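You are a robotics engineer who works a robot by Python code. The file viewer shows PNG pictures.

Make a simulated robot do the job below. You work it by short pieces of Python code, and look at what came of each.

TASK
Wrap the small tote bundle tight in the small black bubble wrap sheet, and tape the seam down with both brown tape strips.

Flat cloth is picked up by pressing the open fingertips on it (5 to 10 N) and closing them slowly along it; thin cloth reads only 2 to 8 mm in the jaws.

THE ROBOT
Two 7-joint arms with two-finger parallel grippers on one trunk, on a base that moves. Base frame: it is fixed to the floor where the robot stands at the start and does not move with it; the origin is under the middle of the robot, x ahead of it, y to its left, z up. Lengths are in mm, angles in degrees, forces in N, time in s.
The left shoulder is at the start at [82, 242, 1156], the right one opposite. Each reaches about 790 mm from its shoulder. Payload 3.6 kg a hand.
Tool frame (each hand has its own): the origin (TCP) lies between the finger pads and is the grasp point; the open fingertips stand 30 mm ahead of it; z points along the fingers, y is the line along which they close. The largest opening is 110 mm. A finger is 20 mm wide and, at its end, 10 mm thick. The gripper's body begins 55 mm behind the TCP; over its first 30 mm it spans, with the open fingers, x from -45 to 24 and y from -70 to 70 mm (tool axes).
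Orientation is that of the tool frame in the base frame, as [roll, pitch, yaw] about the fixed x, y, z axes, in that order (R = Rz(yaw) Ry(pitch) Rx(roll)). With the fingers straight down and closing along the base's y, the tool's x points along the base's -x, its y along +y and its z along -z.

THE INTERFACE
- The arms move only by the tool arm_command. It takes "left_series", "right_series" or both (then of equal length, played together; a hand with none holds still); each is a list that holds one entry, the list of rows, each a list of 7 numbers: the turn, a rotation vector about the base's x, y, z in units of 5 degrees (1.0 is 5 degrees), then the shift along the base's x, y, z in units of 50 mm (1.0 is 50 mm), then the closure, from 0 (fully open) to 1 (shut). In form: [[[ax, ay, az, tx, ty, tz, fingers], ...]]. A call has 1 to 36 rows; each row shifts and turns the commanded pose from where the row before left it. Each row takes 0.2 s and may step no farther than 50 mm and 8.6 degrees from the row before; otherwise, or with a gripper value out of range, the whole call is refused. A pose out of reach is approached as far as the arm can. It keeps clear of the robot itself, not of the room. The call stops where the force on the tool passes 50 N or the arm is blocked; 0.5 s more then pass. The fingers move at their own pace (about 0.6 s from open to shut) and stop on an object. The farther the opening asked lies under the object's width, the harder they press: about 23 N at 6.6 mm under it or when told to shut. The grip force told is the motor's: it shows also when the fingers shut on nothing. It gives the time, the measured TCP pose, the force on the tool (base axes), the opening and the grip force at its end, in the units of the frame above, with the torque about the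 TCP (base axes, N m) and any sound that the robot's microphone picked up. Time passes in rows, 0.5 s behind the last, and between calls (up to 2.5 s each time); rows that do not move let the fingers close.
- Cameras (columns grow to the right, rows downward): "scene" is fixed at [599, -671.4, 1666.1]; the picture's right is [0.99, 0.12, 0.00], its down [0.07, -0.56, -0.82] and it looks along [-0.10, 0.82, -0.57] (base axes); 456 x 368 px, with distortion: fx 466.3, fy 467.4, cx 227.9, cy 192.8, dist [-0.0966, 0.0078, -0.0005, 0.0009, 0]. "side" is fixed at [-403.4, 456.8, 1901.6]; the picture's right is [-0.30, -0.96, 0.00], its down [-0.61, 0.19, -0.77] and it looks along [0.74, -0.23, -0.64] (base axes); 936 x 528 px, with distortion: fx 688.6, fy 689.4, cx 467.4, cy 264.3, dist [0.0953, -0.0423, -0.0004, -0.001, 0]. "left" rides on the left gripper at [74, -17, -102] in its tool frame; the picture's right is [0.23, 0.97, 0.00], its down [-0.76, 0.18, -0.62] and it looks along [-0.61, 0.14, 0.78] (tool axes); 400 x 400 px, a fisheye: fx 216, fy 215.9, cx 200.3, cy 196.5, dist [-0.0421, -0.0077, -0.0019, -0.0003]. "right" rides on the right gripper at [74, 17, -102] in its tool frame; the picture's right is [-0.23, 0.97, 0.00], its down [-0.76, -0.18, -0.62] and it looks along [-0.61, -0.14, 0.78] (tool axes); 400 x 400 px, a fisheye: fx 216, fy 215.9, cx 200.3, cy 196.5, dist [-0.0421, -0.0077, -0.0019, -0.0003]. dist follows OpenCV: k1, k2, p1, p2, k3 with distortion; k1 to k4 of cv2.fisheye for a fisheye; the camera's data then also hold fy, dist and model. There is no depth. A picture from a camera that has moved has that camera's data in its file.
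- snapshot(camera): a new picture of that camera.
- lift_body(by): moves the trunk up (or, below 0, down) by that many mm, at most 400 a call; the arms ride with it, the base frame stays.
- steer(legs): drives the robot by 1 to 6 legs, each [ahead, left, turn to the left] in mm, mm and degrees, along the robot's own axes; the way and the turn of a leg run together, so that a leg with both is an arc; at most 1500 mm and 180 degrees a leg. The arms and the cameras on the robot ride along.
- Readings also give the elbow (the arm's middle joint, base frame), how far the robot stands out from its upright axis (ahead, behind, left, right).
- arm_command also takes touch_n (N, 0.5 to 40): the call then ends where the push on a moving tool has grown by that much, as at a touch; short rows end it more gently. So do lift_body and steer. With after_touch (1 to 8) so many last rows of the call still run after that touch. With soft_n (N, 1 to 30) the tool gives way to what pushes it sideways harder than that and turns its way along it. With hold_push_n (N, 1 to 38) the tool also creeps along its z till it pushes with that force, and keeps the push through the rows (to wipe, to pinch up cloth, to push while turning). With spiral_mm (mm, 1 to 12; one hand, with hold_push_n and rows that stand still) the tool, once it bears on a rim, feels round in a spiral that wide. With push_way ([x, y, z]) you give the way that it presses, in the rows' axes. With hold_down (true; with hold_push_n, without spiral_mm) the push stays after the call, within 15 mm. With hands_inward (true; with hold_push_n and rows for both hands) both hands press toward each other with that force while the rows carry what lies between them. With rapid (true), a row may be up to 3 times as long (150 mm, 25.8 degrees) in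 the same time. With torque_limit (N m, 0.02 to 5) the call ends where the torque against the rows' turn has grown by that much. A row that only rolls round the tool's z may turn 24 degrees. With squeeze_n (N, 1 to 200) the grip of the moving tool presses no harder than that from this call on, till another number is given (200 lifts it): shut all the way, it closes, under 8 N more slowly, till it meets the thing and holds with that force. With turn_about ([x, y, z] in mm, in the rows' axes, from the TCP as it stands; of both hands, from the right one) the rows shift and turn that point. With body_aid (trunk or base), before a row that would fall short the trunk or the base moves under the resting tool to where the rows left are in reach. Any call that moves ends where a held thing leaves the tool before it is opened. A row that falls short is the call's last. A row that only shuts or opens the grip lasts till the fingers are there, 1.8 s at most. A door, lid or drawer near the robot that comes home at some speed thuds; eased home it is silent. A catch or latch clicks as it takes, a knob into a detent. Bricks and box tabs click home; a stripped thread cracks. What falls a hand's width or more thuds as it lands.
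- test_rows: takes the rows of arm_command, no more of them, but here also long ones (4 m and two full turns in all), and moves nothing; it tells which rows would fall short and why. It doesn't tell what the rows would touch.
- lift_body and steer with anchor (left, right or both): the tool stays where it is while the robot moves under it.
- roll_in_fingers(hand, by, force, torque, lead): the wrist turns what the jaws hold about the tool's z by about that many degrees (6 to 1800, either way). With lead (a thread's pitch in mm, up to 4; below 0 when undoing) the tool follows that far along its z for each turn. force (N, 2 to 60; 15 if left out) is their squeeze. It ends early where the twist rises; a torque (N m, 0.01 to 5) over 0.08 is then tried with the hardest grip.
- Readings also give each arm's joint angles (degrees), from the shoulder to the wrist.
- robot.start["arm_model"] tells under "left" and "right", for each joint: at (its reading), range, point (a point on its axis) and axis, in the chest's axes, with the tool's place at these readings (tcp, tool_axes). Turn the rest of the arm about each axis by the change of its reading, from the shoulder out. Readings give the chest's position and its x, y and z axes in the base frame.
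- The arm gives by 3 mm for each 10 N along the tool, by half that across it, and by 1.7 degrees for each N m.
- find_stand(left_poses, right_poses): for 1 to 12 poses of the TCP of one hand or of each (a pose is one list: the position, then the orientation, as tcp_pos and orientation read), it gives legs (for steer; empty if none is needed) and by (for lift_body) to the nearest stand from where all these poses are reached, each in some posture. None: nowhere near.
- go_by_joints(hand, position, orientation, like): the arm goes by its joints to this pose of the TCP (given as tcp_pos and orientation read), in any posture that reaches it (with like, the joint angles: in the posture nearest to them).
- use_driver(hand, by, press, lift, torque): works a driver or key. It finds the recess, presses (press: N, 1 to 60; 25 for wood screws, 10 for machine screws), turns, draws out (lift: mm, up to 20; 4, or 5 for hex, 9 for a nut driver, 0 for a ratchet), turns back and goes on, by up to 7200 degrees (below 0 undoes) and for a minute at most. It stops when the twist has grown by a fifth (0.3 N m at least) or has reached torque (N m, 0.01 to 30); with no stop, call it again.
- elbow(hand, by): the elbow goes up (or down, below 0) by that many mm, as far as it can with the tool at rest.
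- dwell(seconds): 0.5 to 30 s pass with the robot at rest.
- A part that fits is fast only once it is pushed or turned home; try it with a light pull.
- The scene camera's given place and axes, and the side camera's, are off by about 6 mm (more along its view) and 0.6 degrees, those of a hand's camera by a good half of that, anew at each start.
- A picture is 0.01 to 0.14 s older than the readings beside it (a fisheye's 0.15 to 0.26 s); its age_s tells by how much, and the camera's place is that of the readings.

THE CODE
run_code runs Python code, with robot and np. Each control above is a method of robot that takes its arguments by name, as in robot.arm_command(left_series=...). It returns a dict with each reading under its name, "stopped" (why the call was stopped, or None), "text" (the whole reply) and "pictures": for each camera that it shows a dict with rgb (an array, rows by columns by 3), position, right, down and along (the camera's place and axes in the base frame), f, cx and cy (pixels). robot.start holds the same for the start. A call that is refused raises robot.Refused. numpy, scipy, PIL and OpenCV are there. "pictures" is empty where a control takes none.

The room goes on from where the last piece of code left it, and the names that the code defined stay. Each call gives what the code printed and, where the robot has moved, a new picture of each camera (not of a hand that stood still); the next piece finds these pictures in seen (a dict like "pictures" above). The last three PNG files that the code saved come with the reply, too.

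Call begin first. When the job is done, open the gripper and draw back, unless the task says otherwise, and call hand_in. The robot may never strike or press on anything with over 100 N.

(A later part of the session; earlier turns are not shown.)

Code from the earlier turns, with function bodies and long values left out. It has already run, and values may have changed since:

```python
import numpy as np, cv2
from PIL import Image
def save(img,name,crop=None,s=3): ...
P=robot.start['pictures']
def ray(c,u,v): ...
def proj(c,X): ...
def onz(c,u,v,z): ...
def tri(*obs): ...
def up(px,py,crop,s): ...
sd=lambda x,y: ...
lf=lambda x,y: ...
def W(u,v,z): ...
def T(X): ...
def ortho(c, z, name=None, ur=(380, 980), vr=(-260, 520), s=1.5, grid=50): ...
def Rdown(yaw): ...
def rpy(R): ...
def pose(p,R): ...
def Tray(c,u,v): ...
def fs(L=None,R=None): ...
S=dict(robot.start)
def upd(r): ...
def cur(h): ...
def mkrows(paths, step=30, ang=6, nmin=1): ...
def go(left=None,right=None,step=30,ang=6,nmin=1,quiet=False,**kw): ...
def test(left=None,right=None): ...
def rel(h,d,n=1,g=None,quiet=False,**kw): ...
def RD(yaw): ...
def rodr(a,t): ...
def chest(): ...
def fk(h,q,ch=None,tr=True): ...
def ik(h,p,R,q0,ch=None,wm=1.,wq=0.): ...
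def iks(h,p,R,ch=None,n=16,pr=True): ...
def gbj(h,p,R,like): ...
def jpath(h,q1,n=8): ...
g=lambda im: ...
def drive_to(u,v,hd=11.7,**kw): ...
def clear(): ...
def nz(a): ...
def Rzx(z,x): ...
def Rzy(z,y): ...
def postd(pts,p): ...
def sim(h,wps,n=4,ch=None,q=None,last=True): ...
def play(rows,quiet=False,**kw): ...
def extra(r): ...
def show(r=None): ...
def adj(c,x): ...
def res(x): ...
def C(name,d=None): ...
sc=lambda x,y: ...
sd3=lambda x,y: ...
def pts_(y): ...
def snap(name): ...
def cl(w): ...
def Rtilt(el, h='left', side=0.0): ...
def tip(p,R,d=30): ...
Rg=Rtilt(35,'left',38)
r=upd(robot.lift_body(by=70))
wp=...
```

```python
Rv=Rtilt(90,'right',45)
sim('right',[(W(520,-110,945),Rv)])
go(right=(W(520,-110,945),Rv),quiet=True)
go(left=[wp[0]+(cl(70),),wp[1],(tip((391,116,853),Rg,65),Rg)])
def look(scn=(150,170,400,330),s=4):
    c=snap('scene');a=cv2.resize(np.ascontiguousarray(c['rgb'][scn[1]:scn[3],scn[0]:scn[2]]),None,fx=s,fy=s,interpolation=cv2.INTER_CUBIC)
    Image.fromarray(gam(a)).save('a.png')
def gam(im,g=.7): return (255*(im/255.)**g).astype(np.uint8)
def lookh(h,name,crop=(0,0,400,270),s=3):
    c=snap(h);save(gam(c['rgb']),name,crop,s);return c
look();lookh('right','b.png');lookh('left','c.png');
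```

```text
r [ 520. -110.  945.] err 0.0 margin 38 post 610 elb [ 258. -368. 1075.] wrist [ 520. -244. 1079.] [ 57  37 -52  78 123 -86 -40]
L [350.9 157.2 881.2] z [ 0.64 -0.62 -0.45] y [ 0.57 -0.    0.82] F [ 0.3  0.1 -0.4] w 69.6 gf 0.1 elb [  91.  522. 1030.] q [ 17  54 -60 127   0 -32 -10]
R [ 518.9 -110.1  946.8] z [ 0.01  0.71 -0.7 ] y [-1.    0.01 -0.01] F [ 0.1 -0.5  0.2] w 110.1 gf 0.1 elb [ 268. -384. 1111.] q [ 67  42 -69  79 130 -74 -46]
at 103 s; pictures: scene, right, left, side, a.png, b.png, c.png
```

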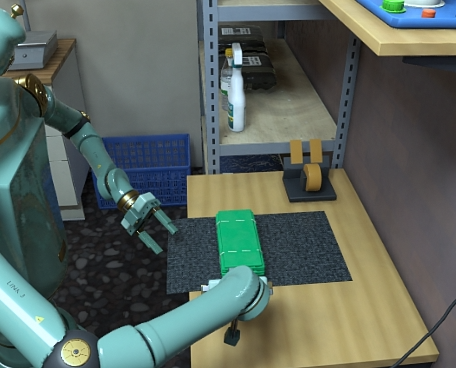

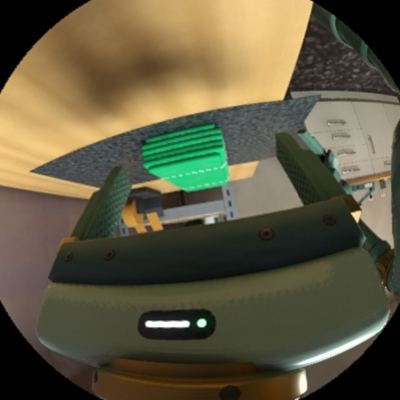

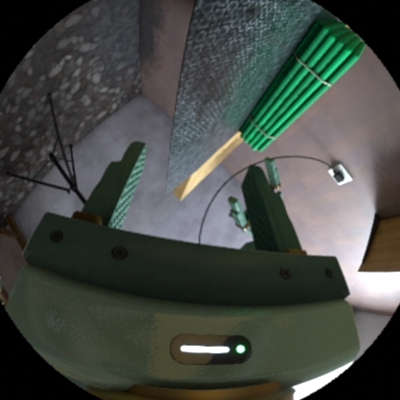

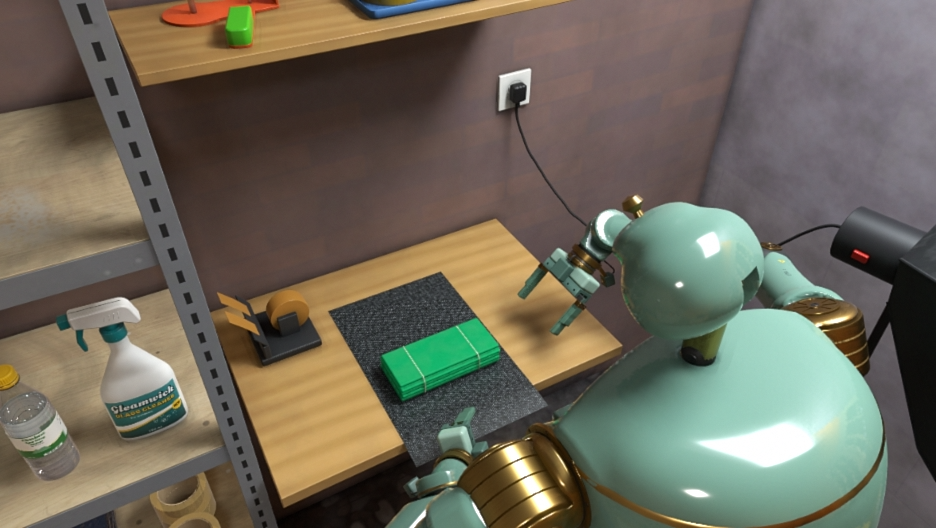

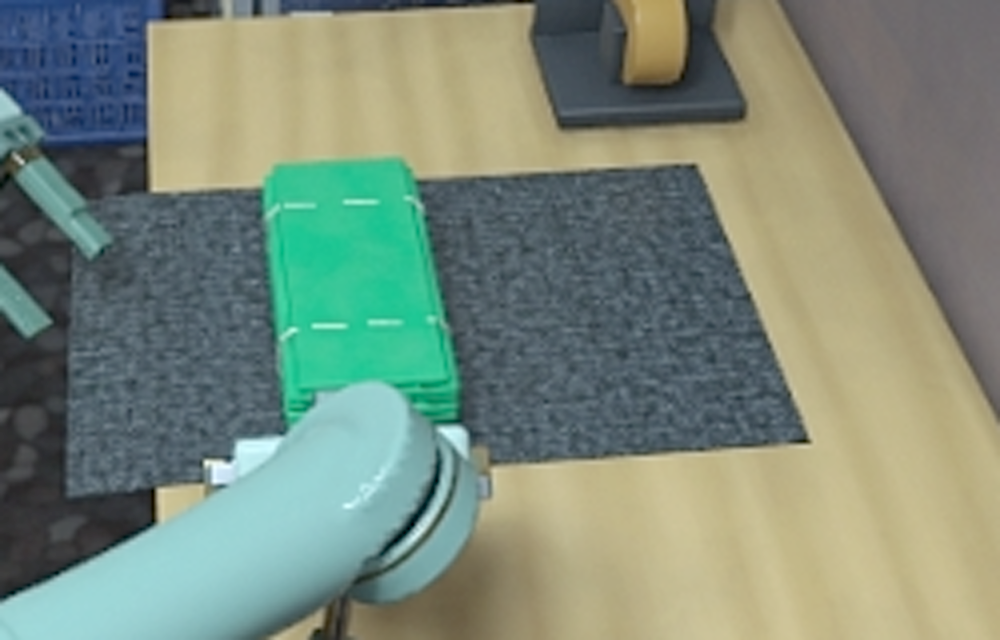

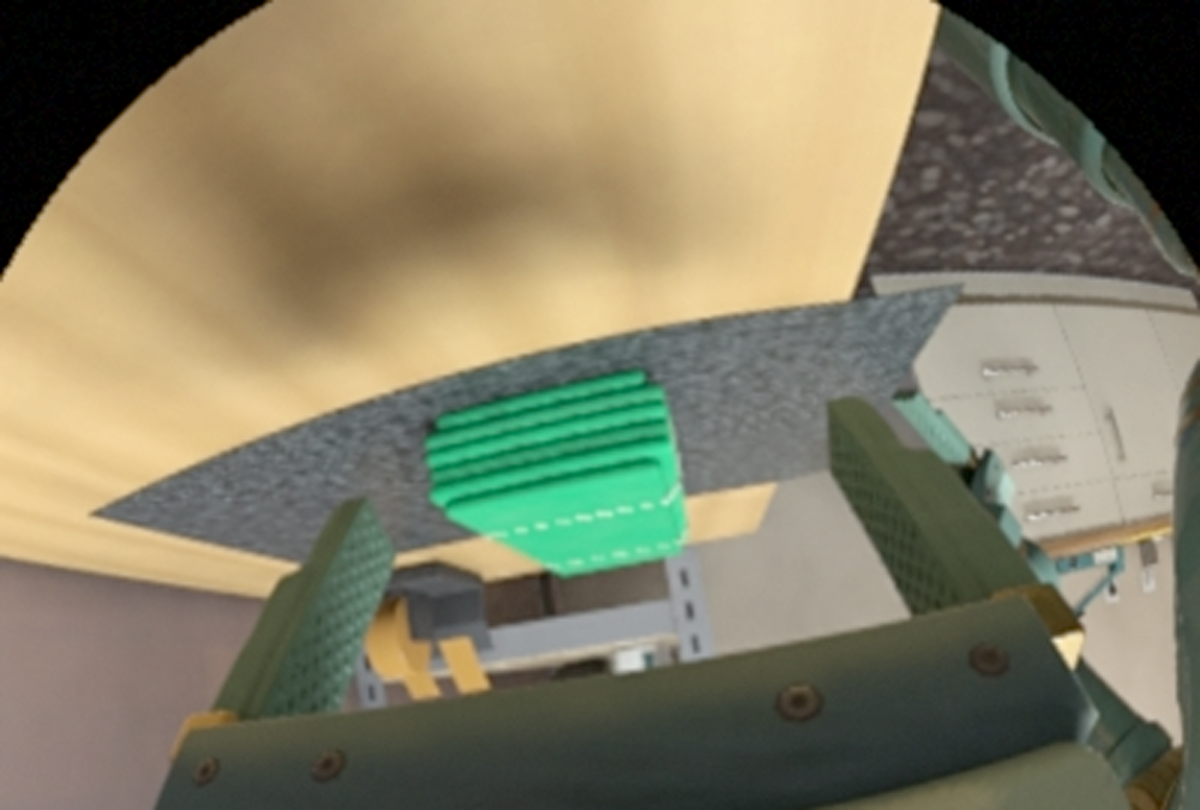

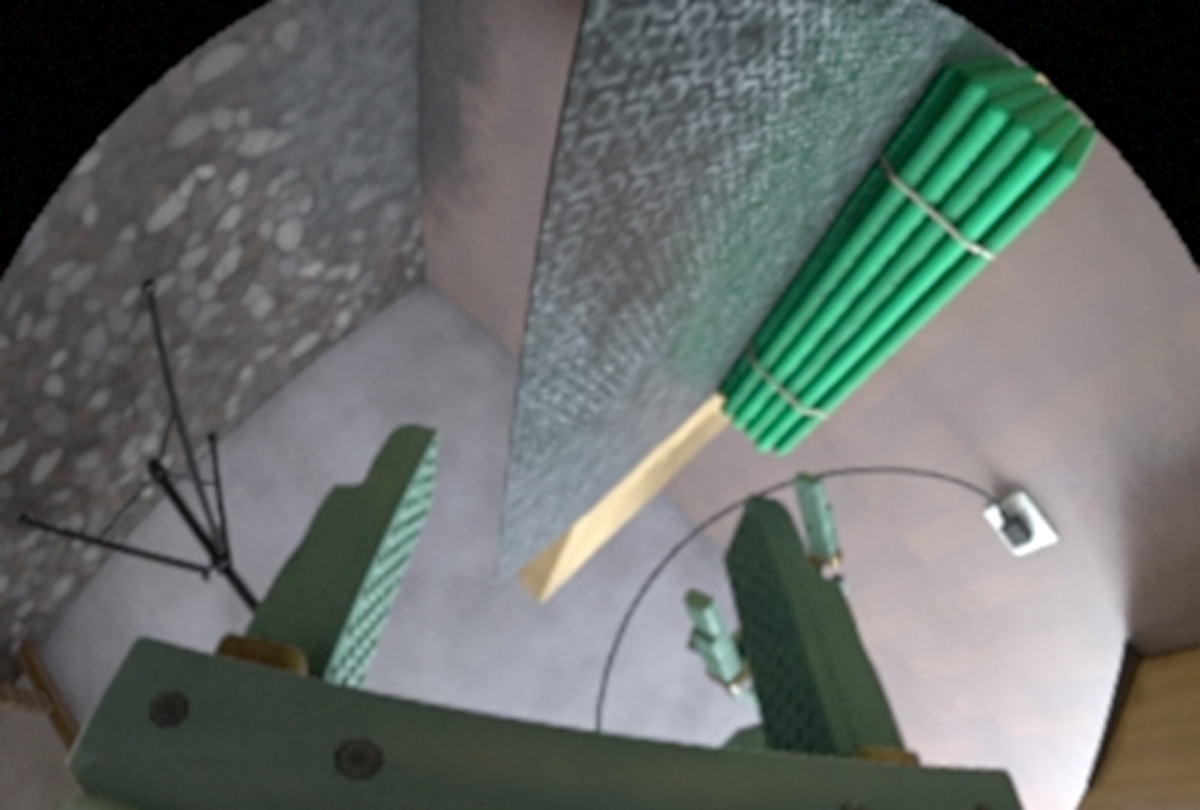

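```python
go(left=(tip((391,116,853),Rg),Rg),step=10,quiet=True)
play({'left':[[0,0,0,0,0,0,cl(w)] for w in(55,40,25,15,8,0,0,0)]})
lookh('left','c.png');
def flap(h,pts,v,side,**kw):
    w=[(tip((u,v,z),Rtilt(el,h,side)),Rtilt(el,h,side)) for u,z,el in pts]
    return go(**{h:w},**kw)
flap('left',[(398,880,25),(415,910,25)],116,38,step=10)
look();lookh('right','b.png');
```

```text
L [371.  132.9 869.2] z [ 0.64 -0.62 -0.45] y [0.58 0.01 0.82] F [-0.4 -0.1  0.6] w 2.3 gf 18.2 elb [ 105.  498. 1008.] q [ 21  48 -62 122   2 -33 -12]
R [ 518.8 -110.1  946.7] z [ 0.01  0.71 -0.7 ] y [-1.    0.01 -0.01] F [ 0.4  0.4 -0.6] w 110.1 gf 0.1 elb [ 268. -384. 1111.] q [ 67  42 -69  79 130 -74 -46]
L [393.4 135.9 918.5] z [ 0.72 -0.61 -0.34] y [ 0.42 -0.    0.91] F [-0.6 -1.  -0.1] w 2.3 gf 18.0 elb [ 112.  502. 1011.] q [ 22  48 -58 125  -3 -33 -13]
R [ 518.8 -110.1  946.8] z [ 0.01  0.71 -0.7 ] y [-1.    0.01 -0.01] F [0.3 0.6 0.8] w 110.1 gf 0.2 elb [ 268. -384. 1111.] q [ 67  42 -69  79 130 -74 -46]
at 109 s; pictures: scene, left, side, c.png, a.png, b.png
```

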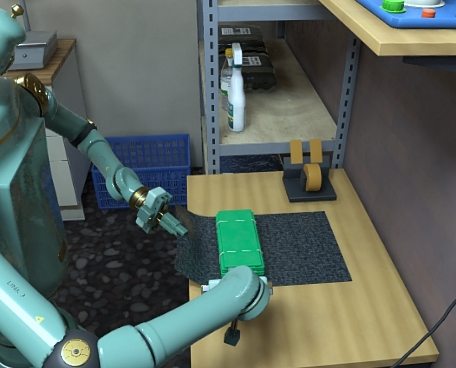

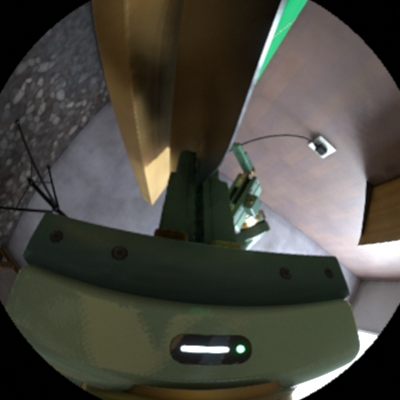

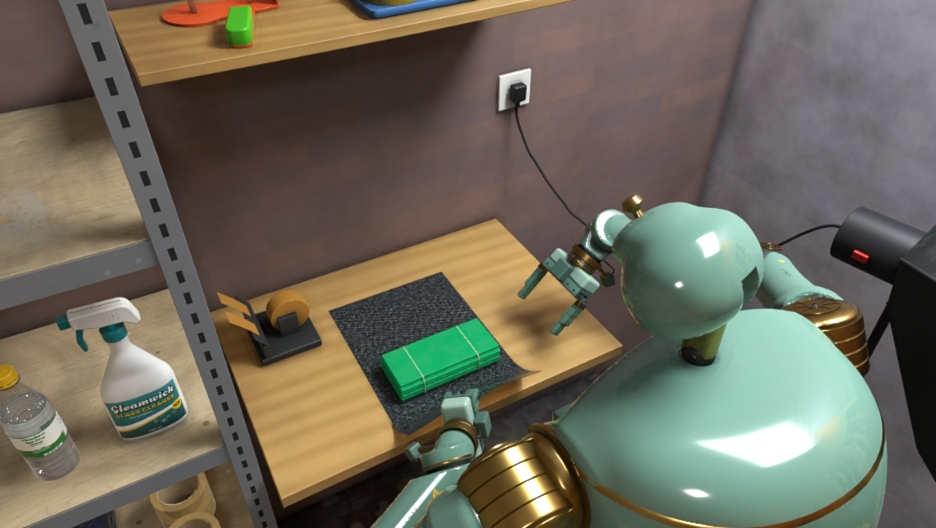

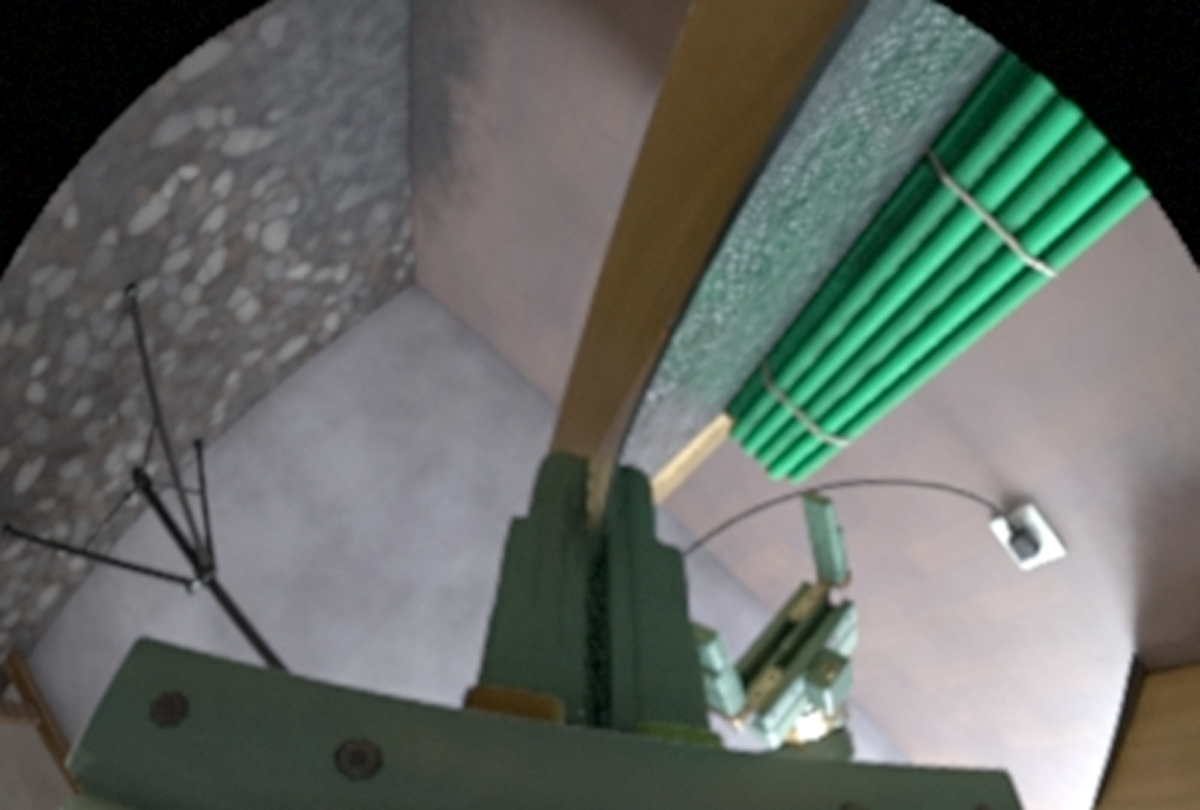

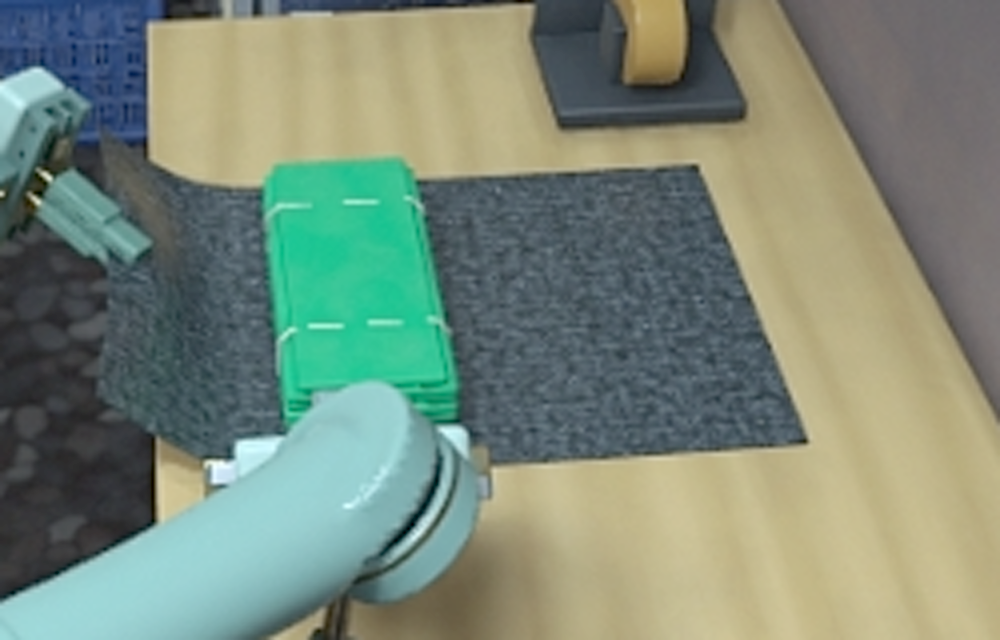

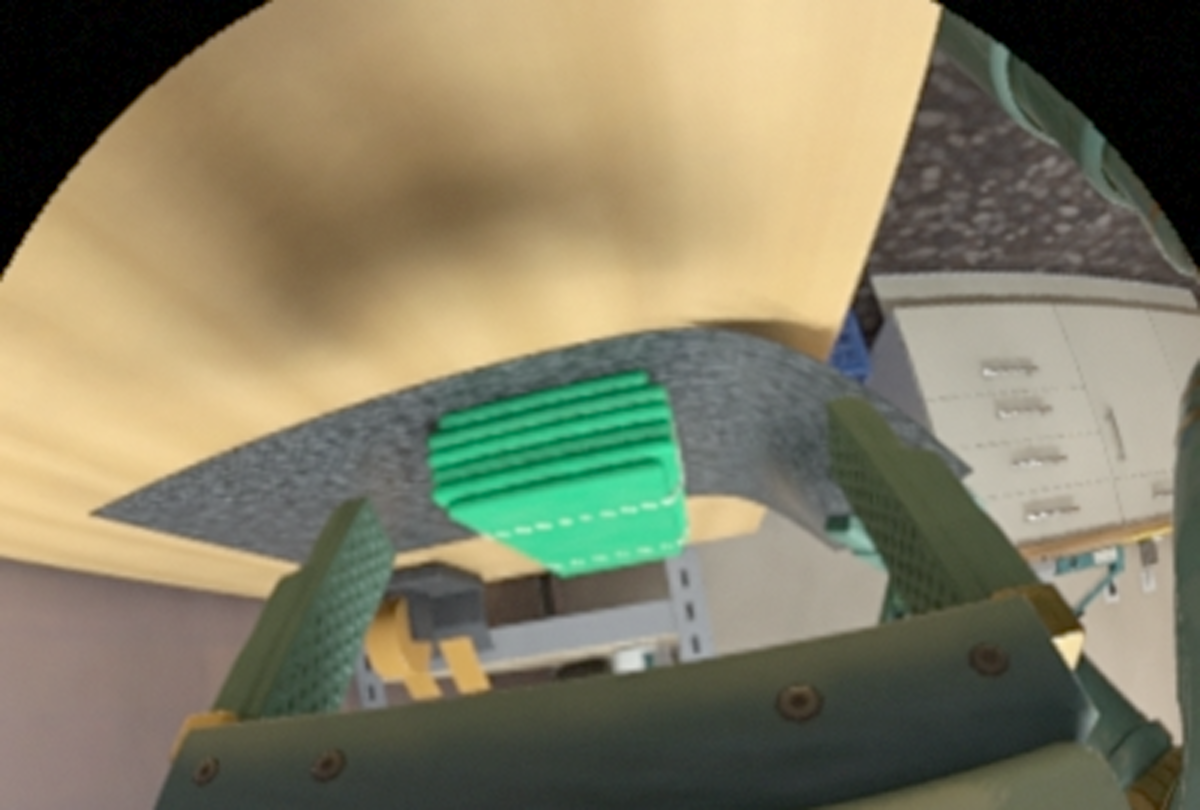

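```python
flap('left',[(445,935,45),(485,951,70),(525,946,90),(548,925,97)],116,38,step=10,ang=4)
look();lookh('right','b.png');
```

```text
L [550.9 134.1 947.8] z [-0.09 -0.61 -0.79] y [ 0.99  0.   -0.12] F [-0.2  0.1 -0.1] w 2.3 gf 17.8 elb [ 320.  390. 1128.] q [ 76  25 -76  62 132 -84 -36]
R [ 518.9 -110.1  946.7] z [ 0.01  0.71 -0.7 ] y [-1.    0.01 -0.01] F [ 0.8 -0.2  0.7] w 110.1 gf 0.1 elb [ 268. -384. 1111.] q [ 67  42 -69  79 130 -74 -46]
at 114 s; pictures: scene, left, side, a.png, b.png
```

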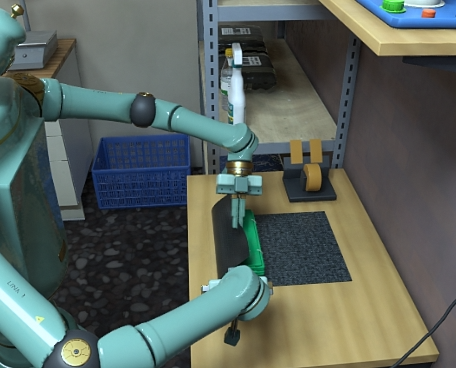

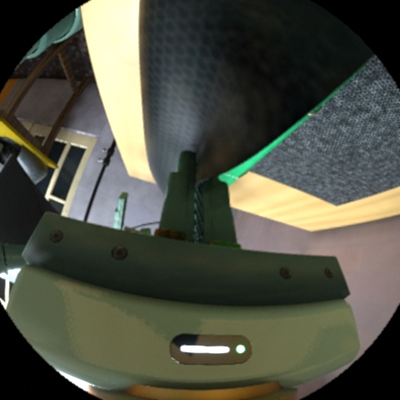

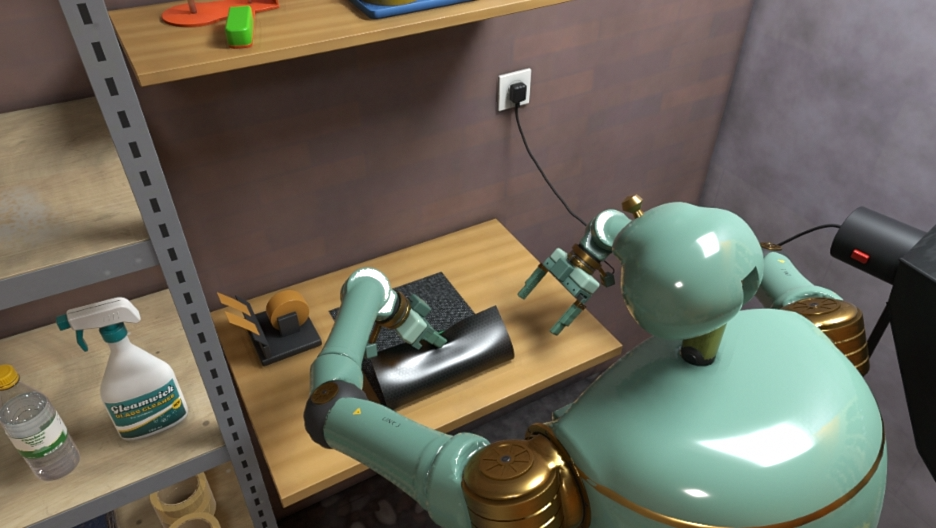

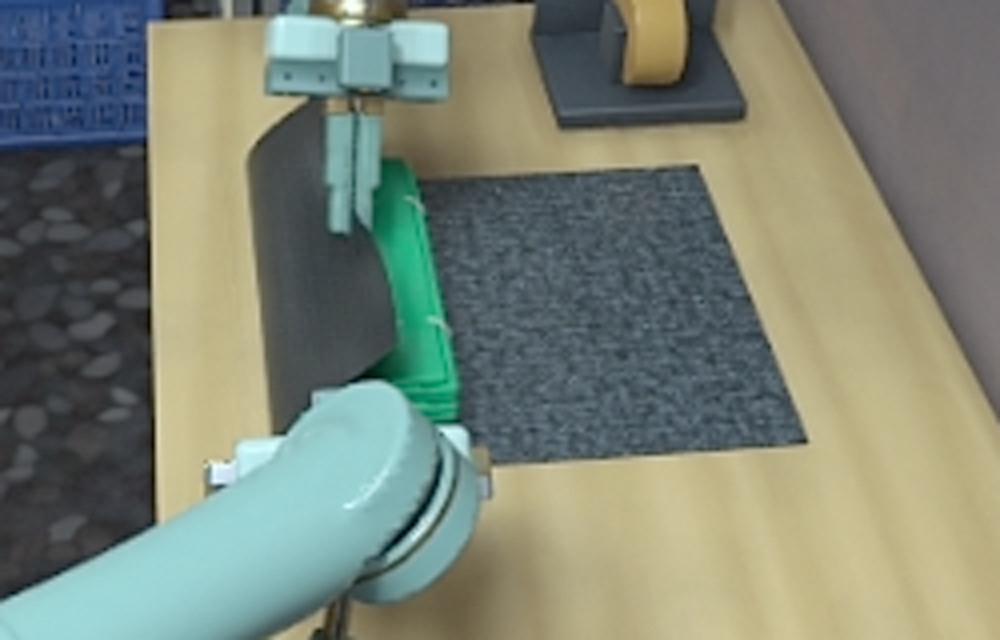

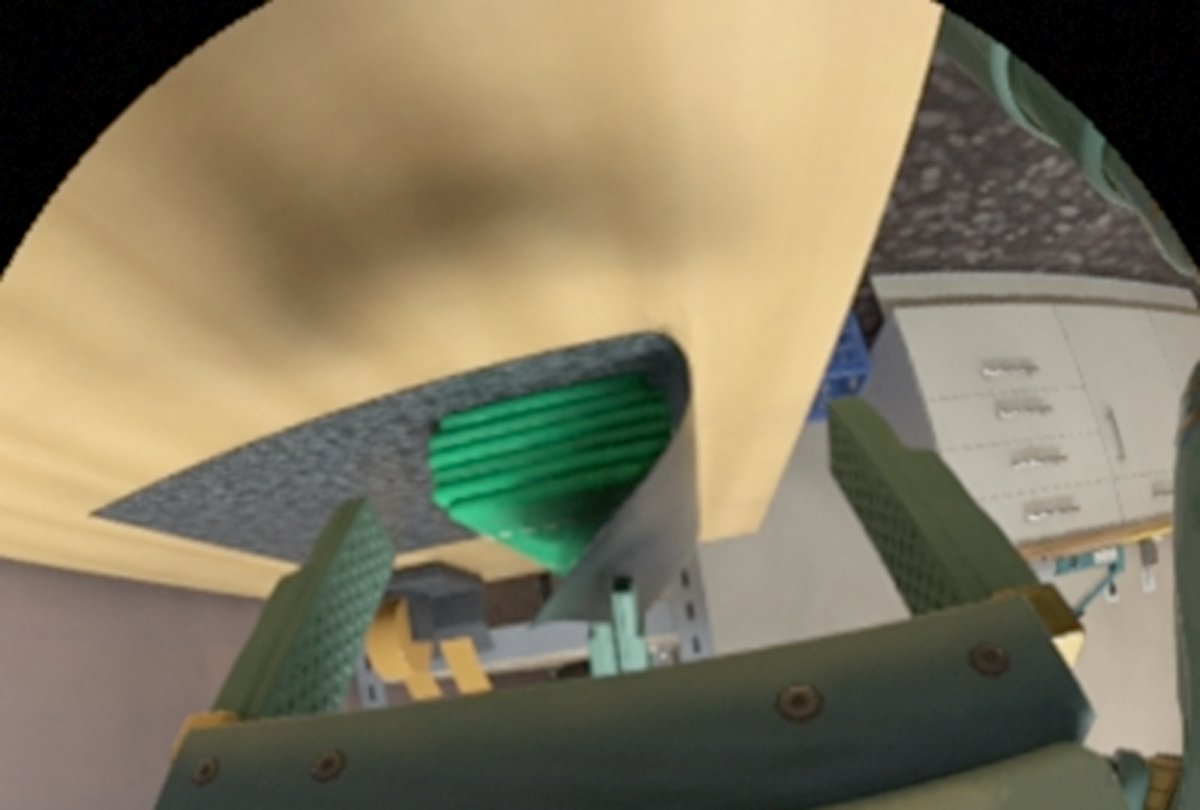

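```python
flap('left',[(558,912,100)],116,38,step=5,ang=4)
lookh('right','c.png')
play({'left':[[0,0,0,0,0,0,cl(w)] for w in(10,18,25,25)]},quiet=True)
flap('left',[(590,935,95),(600,1000,90)],130,38,step=10,ang=4)
upd(robot.dwell(seconds=2))
look();lookh('right','b.png');
```

```text
L [562.4 132.7 935.7] z [-0.14 -0.62 -0.77] y [ 0.98  0.   -0.17] F [-0.4 -0.5  1.5] w 2.3 gf 18.1 elb [ 322.  368. 1125.] q [ 76  20 -75  51 136 -89 -39]
R [ 518.9 -110.   946.7] z [ 0.01  0.71 -0.7 ] y [-1.    0.01 -0.01] F [-0.7 -0.7  0.3] w 110.1 gf 0.0 elb [ 268. -384. 1111.] q [ 67  42 -69  79 130 -74 -46]
L [ 598.7  148.1 1021.7] z [ 0.   -0.62 -0.78] y [1. 0. 0.] F [-0.1  0.3  0.2] w 25.7 gf 0.1 elb [ 331.  377. 1174.] q [ 84  22 -73  53 134 -89 -40]
R [ 519.  -110.1  946.6] z [ 0.01  0.71 -0.7 ] y [-1.    0.01 -0.01] F [-0.7 -0.7 -0.2] w 110.1 gf 0.0 elb [ 264. -384. 1114.] q [ 67  42 -69  79 130 -74 -46]
at 131 s; pictures: scene, left, side, c.png, a.png, b.png
```

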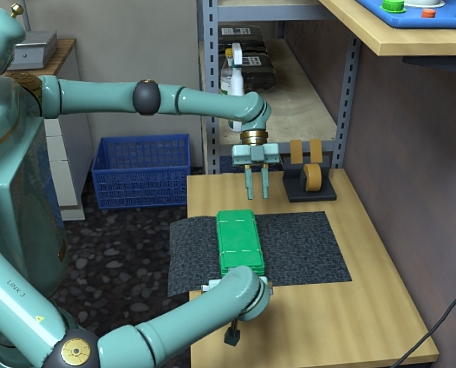

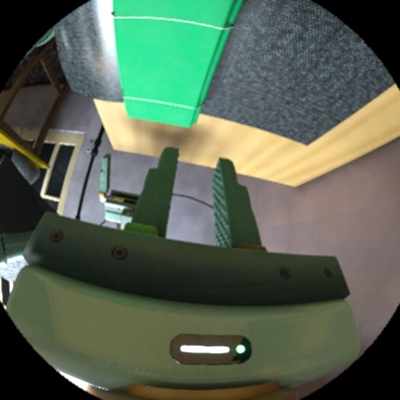

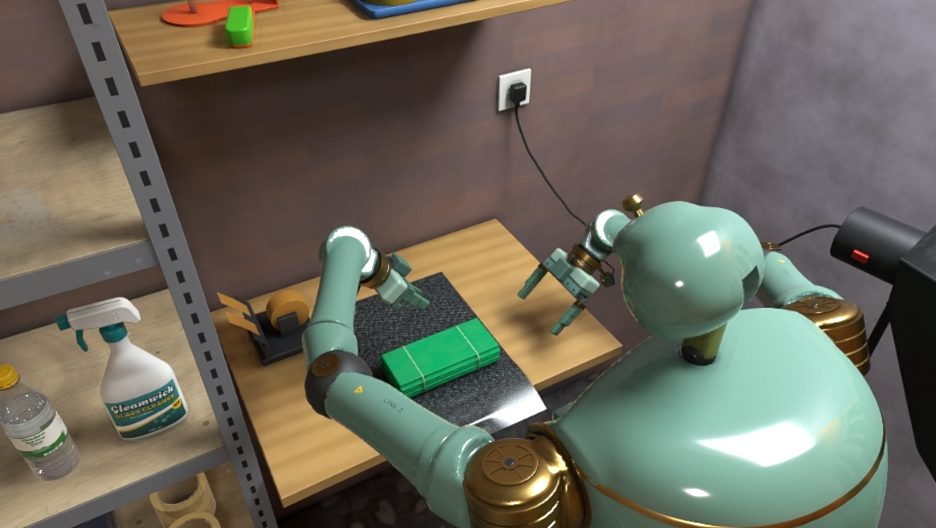

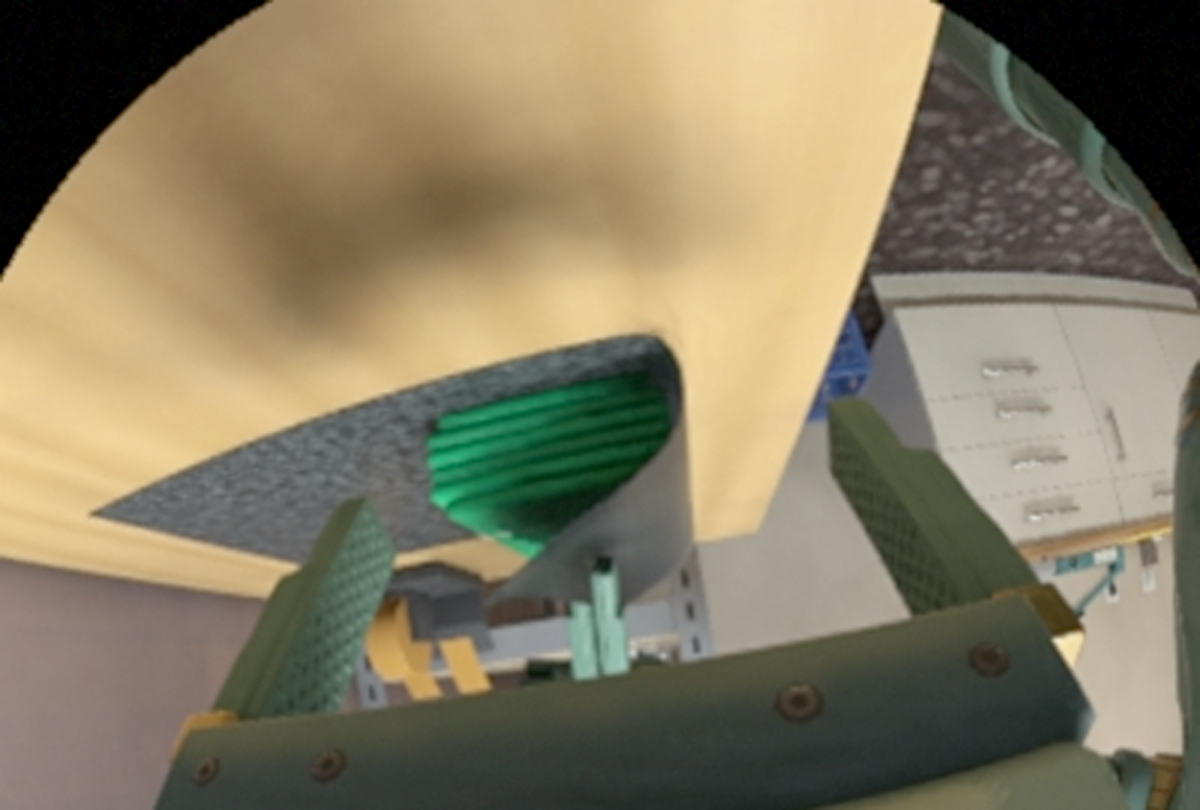

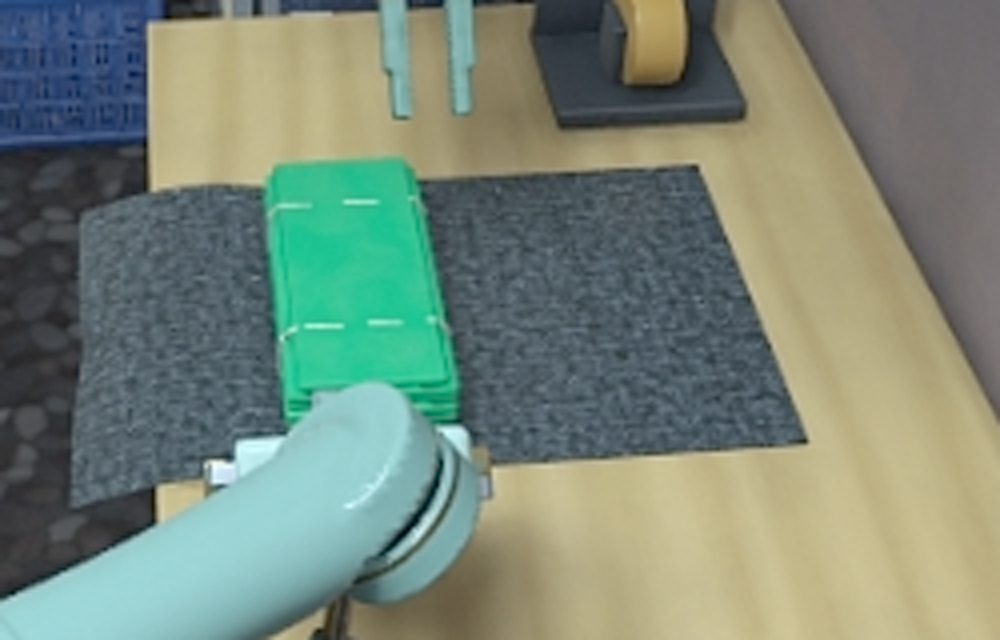

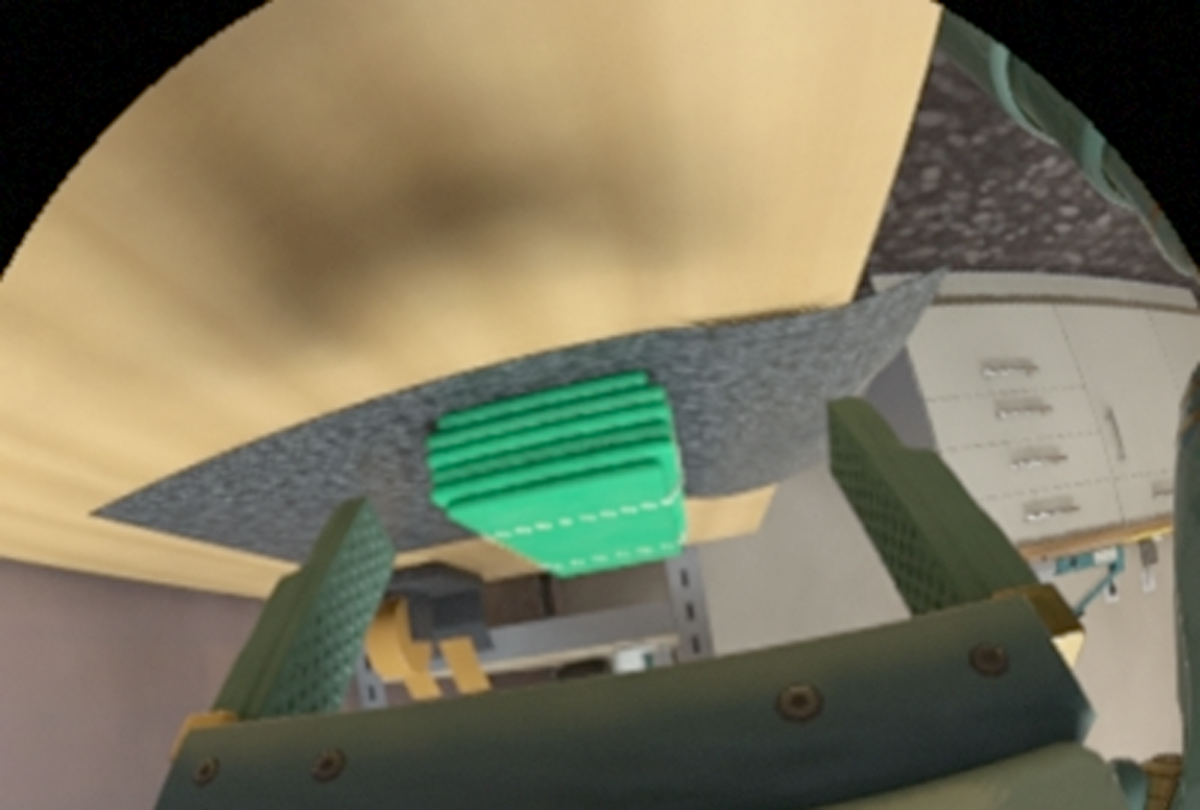

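```python
go(left=(W(500,300,1040),Rtilt(90,'left',10),0),right=(W(500,-80,1000),Rtilt(90,'right',0)),quiet=True)
r=upd(robot.lift_body(by=-30))
drive_to(95,25);clear()
c=snap('scene');ortho(c,852,'a.png',ur=(330,860),vr=(-80,320),s=2,grid=20)
c=snap('left');ortho(c,900,'b.png',ur=(440,680),vr=(-40,280),s=3,grid=20);
```

```text
L [ 612.6  283.5 1009.5] z [ 0.   -0.17 -0.99] y [ 1. -0.  0.] F [-0.  -0.2  0.6] w 110.3 gf 0.1 elb [ 382.  487. 1172.] q [  90   50  -78   93  127 -108  -13]
R [610.5 -99.2 970.6] z [-0. -0. -1.] y [-1.    0.01 -0.  ] F [0.6 0.3 0.2] w 110.1 gf 0.0 elb [ 448. -338. 1184.] q [  95   28  -92   90  120 -105    5]
base [89.  24.8  0. ] 11.8 chest [ 140.    24.2 1199. ]
 post dist (axis) 75.0
 right min v -338.0
at 137 s; pictures: scene, right, left, side, a.png, b.png
```

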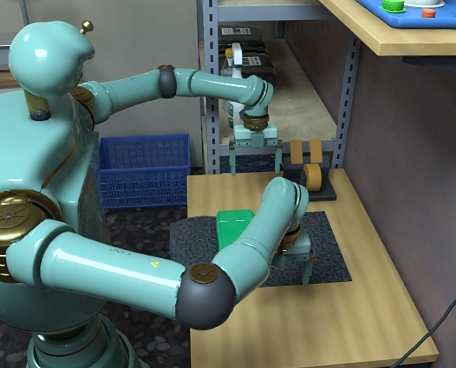

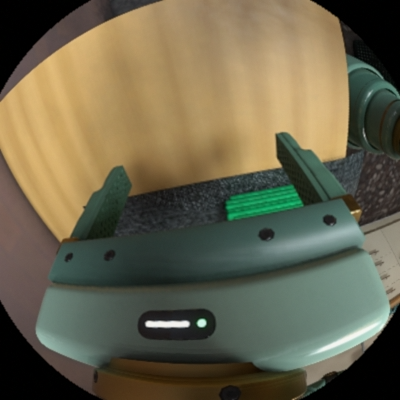

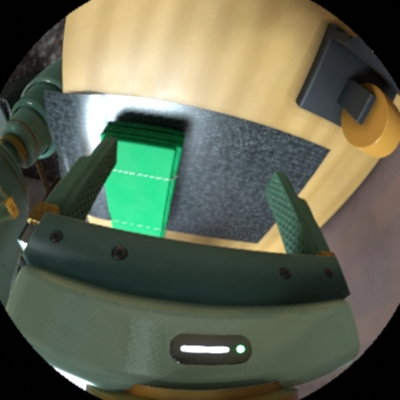

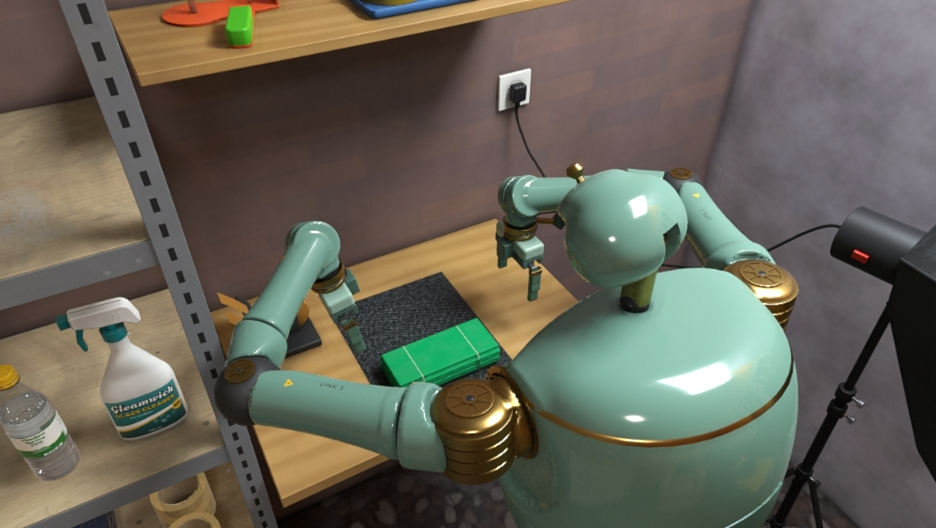

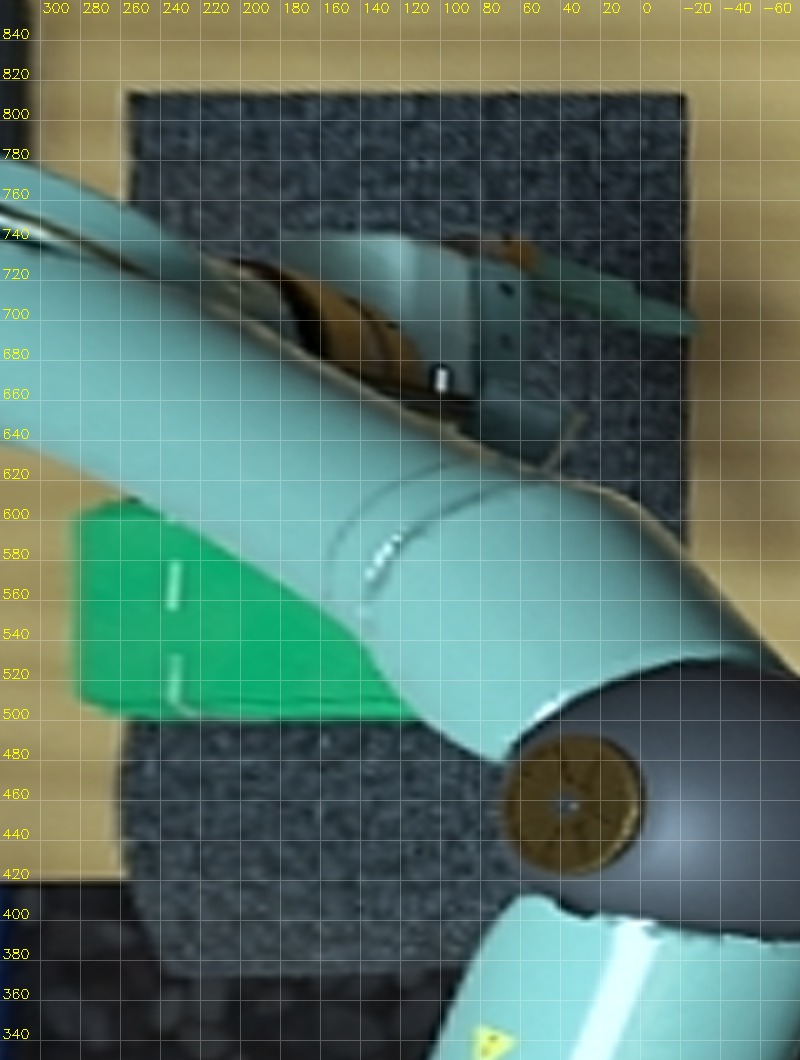

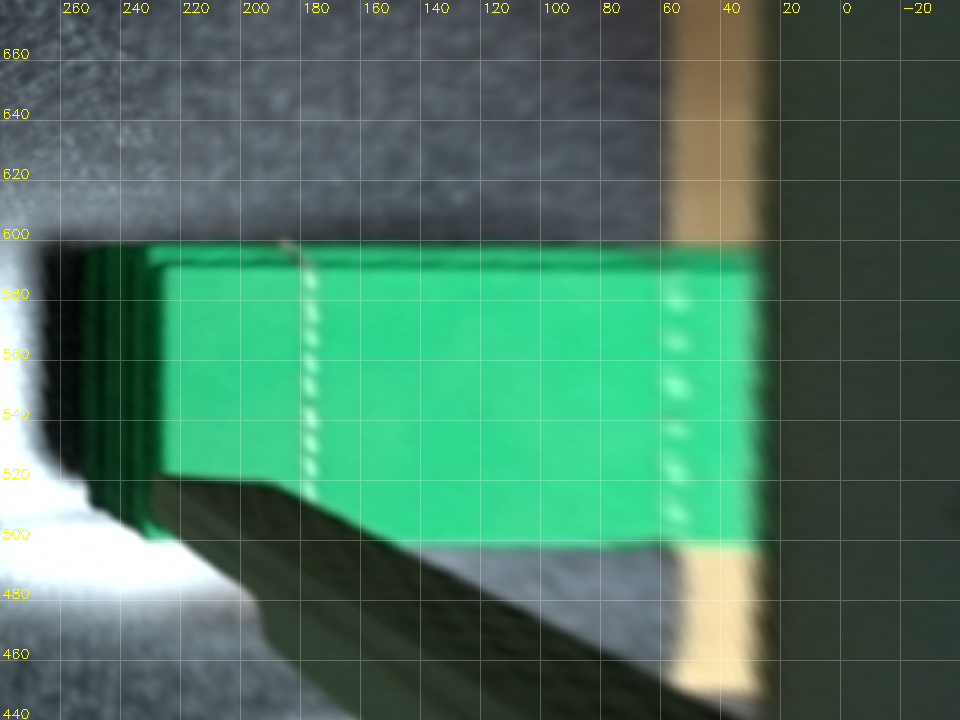

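```python
Rl=Rzx((.42,.35,-.84),(-1,-.6,0))
wp=[(W(640,250,1030),Rdown(-30)),(W(700,300,1045),Rzx((.3,.2,-.9),(-1,-.3,0))),(W(765,405,1035),Rl)]
sim('left',wp,n=6);test(left=wp);
```

```text
l [ 640.  250. 1030.] err 0.0 margin 35 post 77 elb [ 420.  438. 1207.] wrist [ 640.  250. 1220.] [ 100   38  -89   85  129 -113   53]
l [ 700.  300. 1045.] err 0.0 margin 40 post 87 elb [ 417.  443. 1202.] wrist [ 641.  261. 1221.] [  99   40  -87   85  104 -109   95]
l [ 765.  405. 1035.] err 0.0 margin 56 post 81 elb [ 416.  442. 1168.] wrist [ 685.  339. 1194.] [ 90  39 -76  67  81 -99  87]
every row is in reach
at 137 s; pictures: scene, side
```

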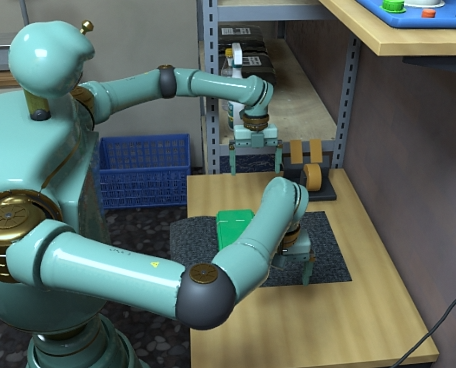

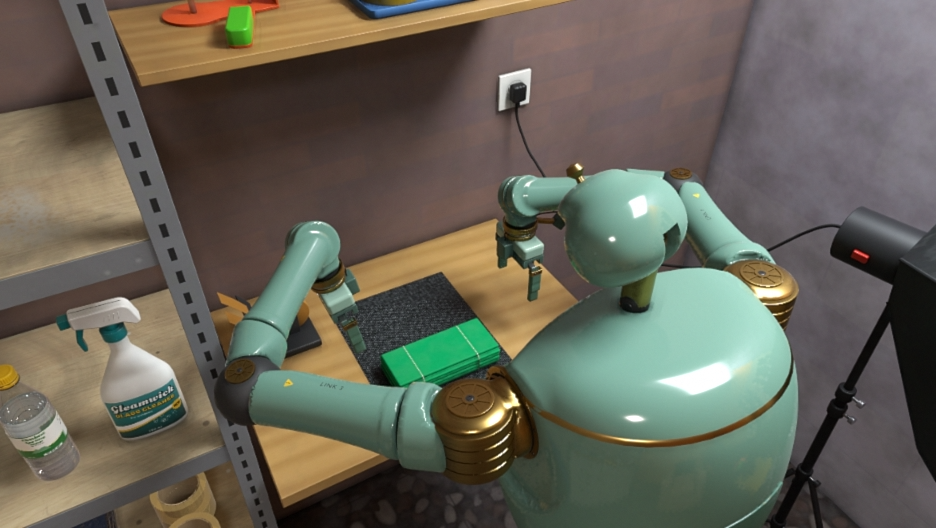

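```python
cs=C('scene',P);cd=C('side',P)
for px in[(204.3,20),(206,160),(217.5,20),(219.5,160)]:
    o,d=Tray(cs,*px);print('scene',px,(o+d*(495-o[1])/d[1]).round())
for px in[(110,10),(270,510),(64,10),(238,510)]:
    o,d=Tray(cd,*px);print('side',px,(o+d*(485-o[0])/d[0]).round())
r=upd(robot.elbow(hand='left',by=70));show(r);clear()
```

```text
scene (204.3, 20) [ 492.  495. 1333.]
scene (206, 160) [485. 495. 895.]
scene (217.5, 20) [ 527.  495. 1332.]
scene (219.5, 160) [528. 495. 892.]
side (110, 10) [ 485.  499. 1649.]
side (270, 510) [485. 504. 737.]
side (64, 10) [ 485.  537. 1654.]
side (238, 510) [485. 554. 779.]
L [ 612.2  283.3 1009.6] z [ 0.   -0.17 -0.99] y [ 1. -0.  0.] F [-0.4 -0.1  0.3] w 110.3 gf 0.1 elb [ 384.  480. 1242.] q [ 113   49 -111   93  133  -88  -24]
R [610.2 -99.5 971. ] z [-0. -0. -1.] y [-1.    0.01 -0.  ] F [-0.4  0.3 -0.7] w 110.1 gf 0.0 elb [ 449. -339. 1179.] q [  96   28  -92   90  121 -105    6]
 post dist (axis) 77.0
 right min v -339.0
at 138 s; pictures: scene, side
```

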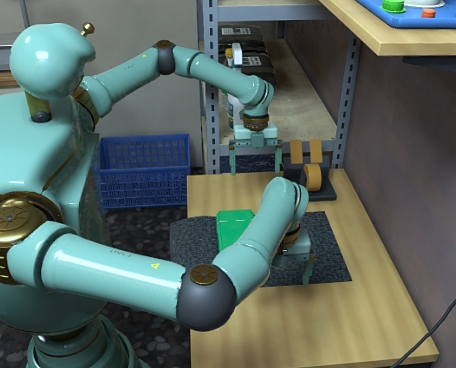

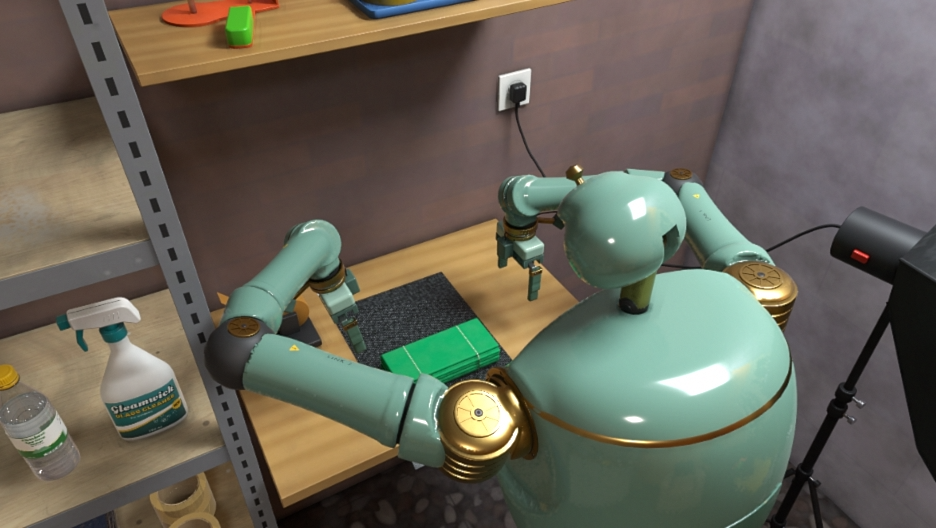

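```python
for w in wp:
    r=go(left=w,step=20,quiet=True);clear()
    if r['stopped']: break
show()
c=snap('left');save(c['rgb'],'a.png',(80,40,320,260),5)
```

```text
post dist (axis) 108.0
 right min v -339.0
 post dist (axis) 108.0
 right min v -340.0
 post dist (axis) 90.0
 right min v -340.0
L [ 764.4  404.9 1032.3] z [ 0.42  0.35 -0.84] y [-0.51  0.85  0.1 ] F [-0.6 -0.4 -0.2] w 110.3 gf 0.1 elb [ 417.  430. 1256.] q [ 117   36 -125   68  101  -74   87]
R [610.5 -99.6 970.3] z [-0. -0. -1.] y [-1.    0.01  0.  ] F [ 0.3 -0.1 -0.3] w 110.1 gf 0.1 elb [ 449. -339. 1177.] q [  96   28  -92   90  121 -105    6]
at 145 s; pictures: scene, left, side, a.png
```

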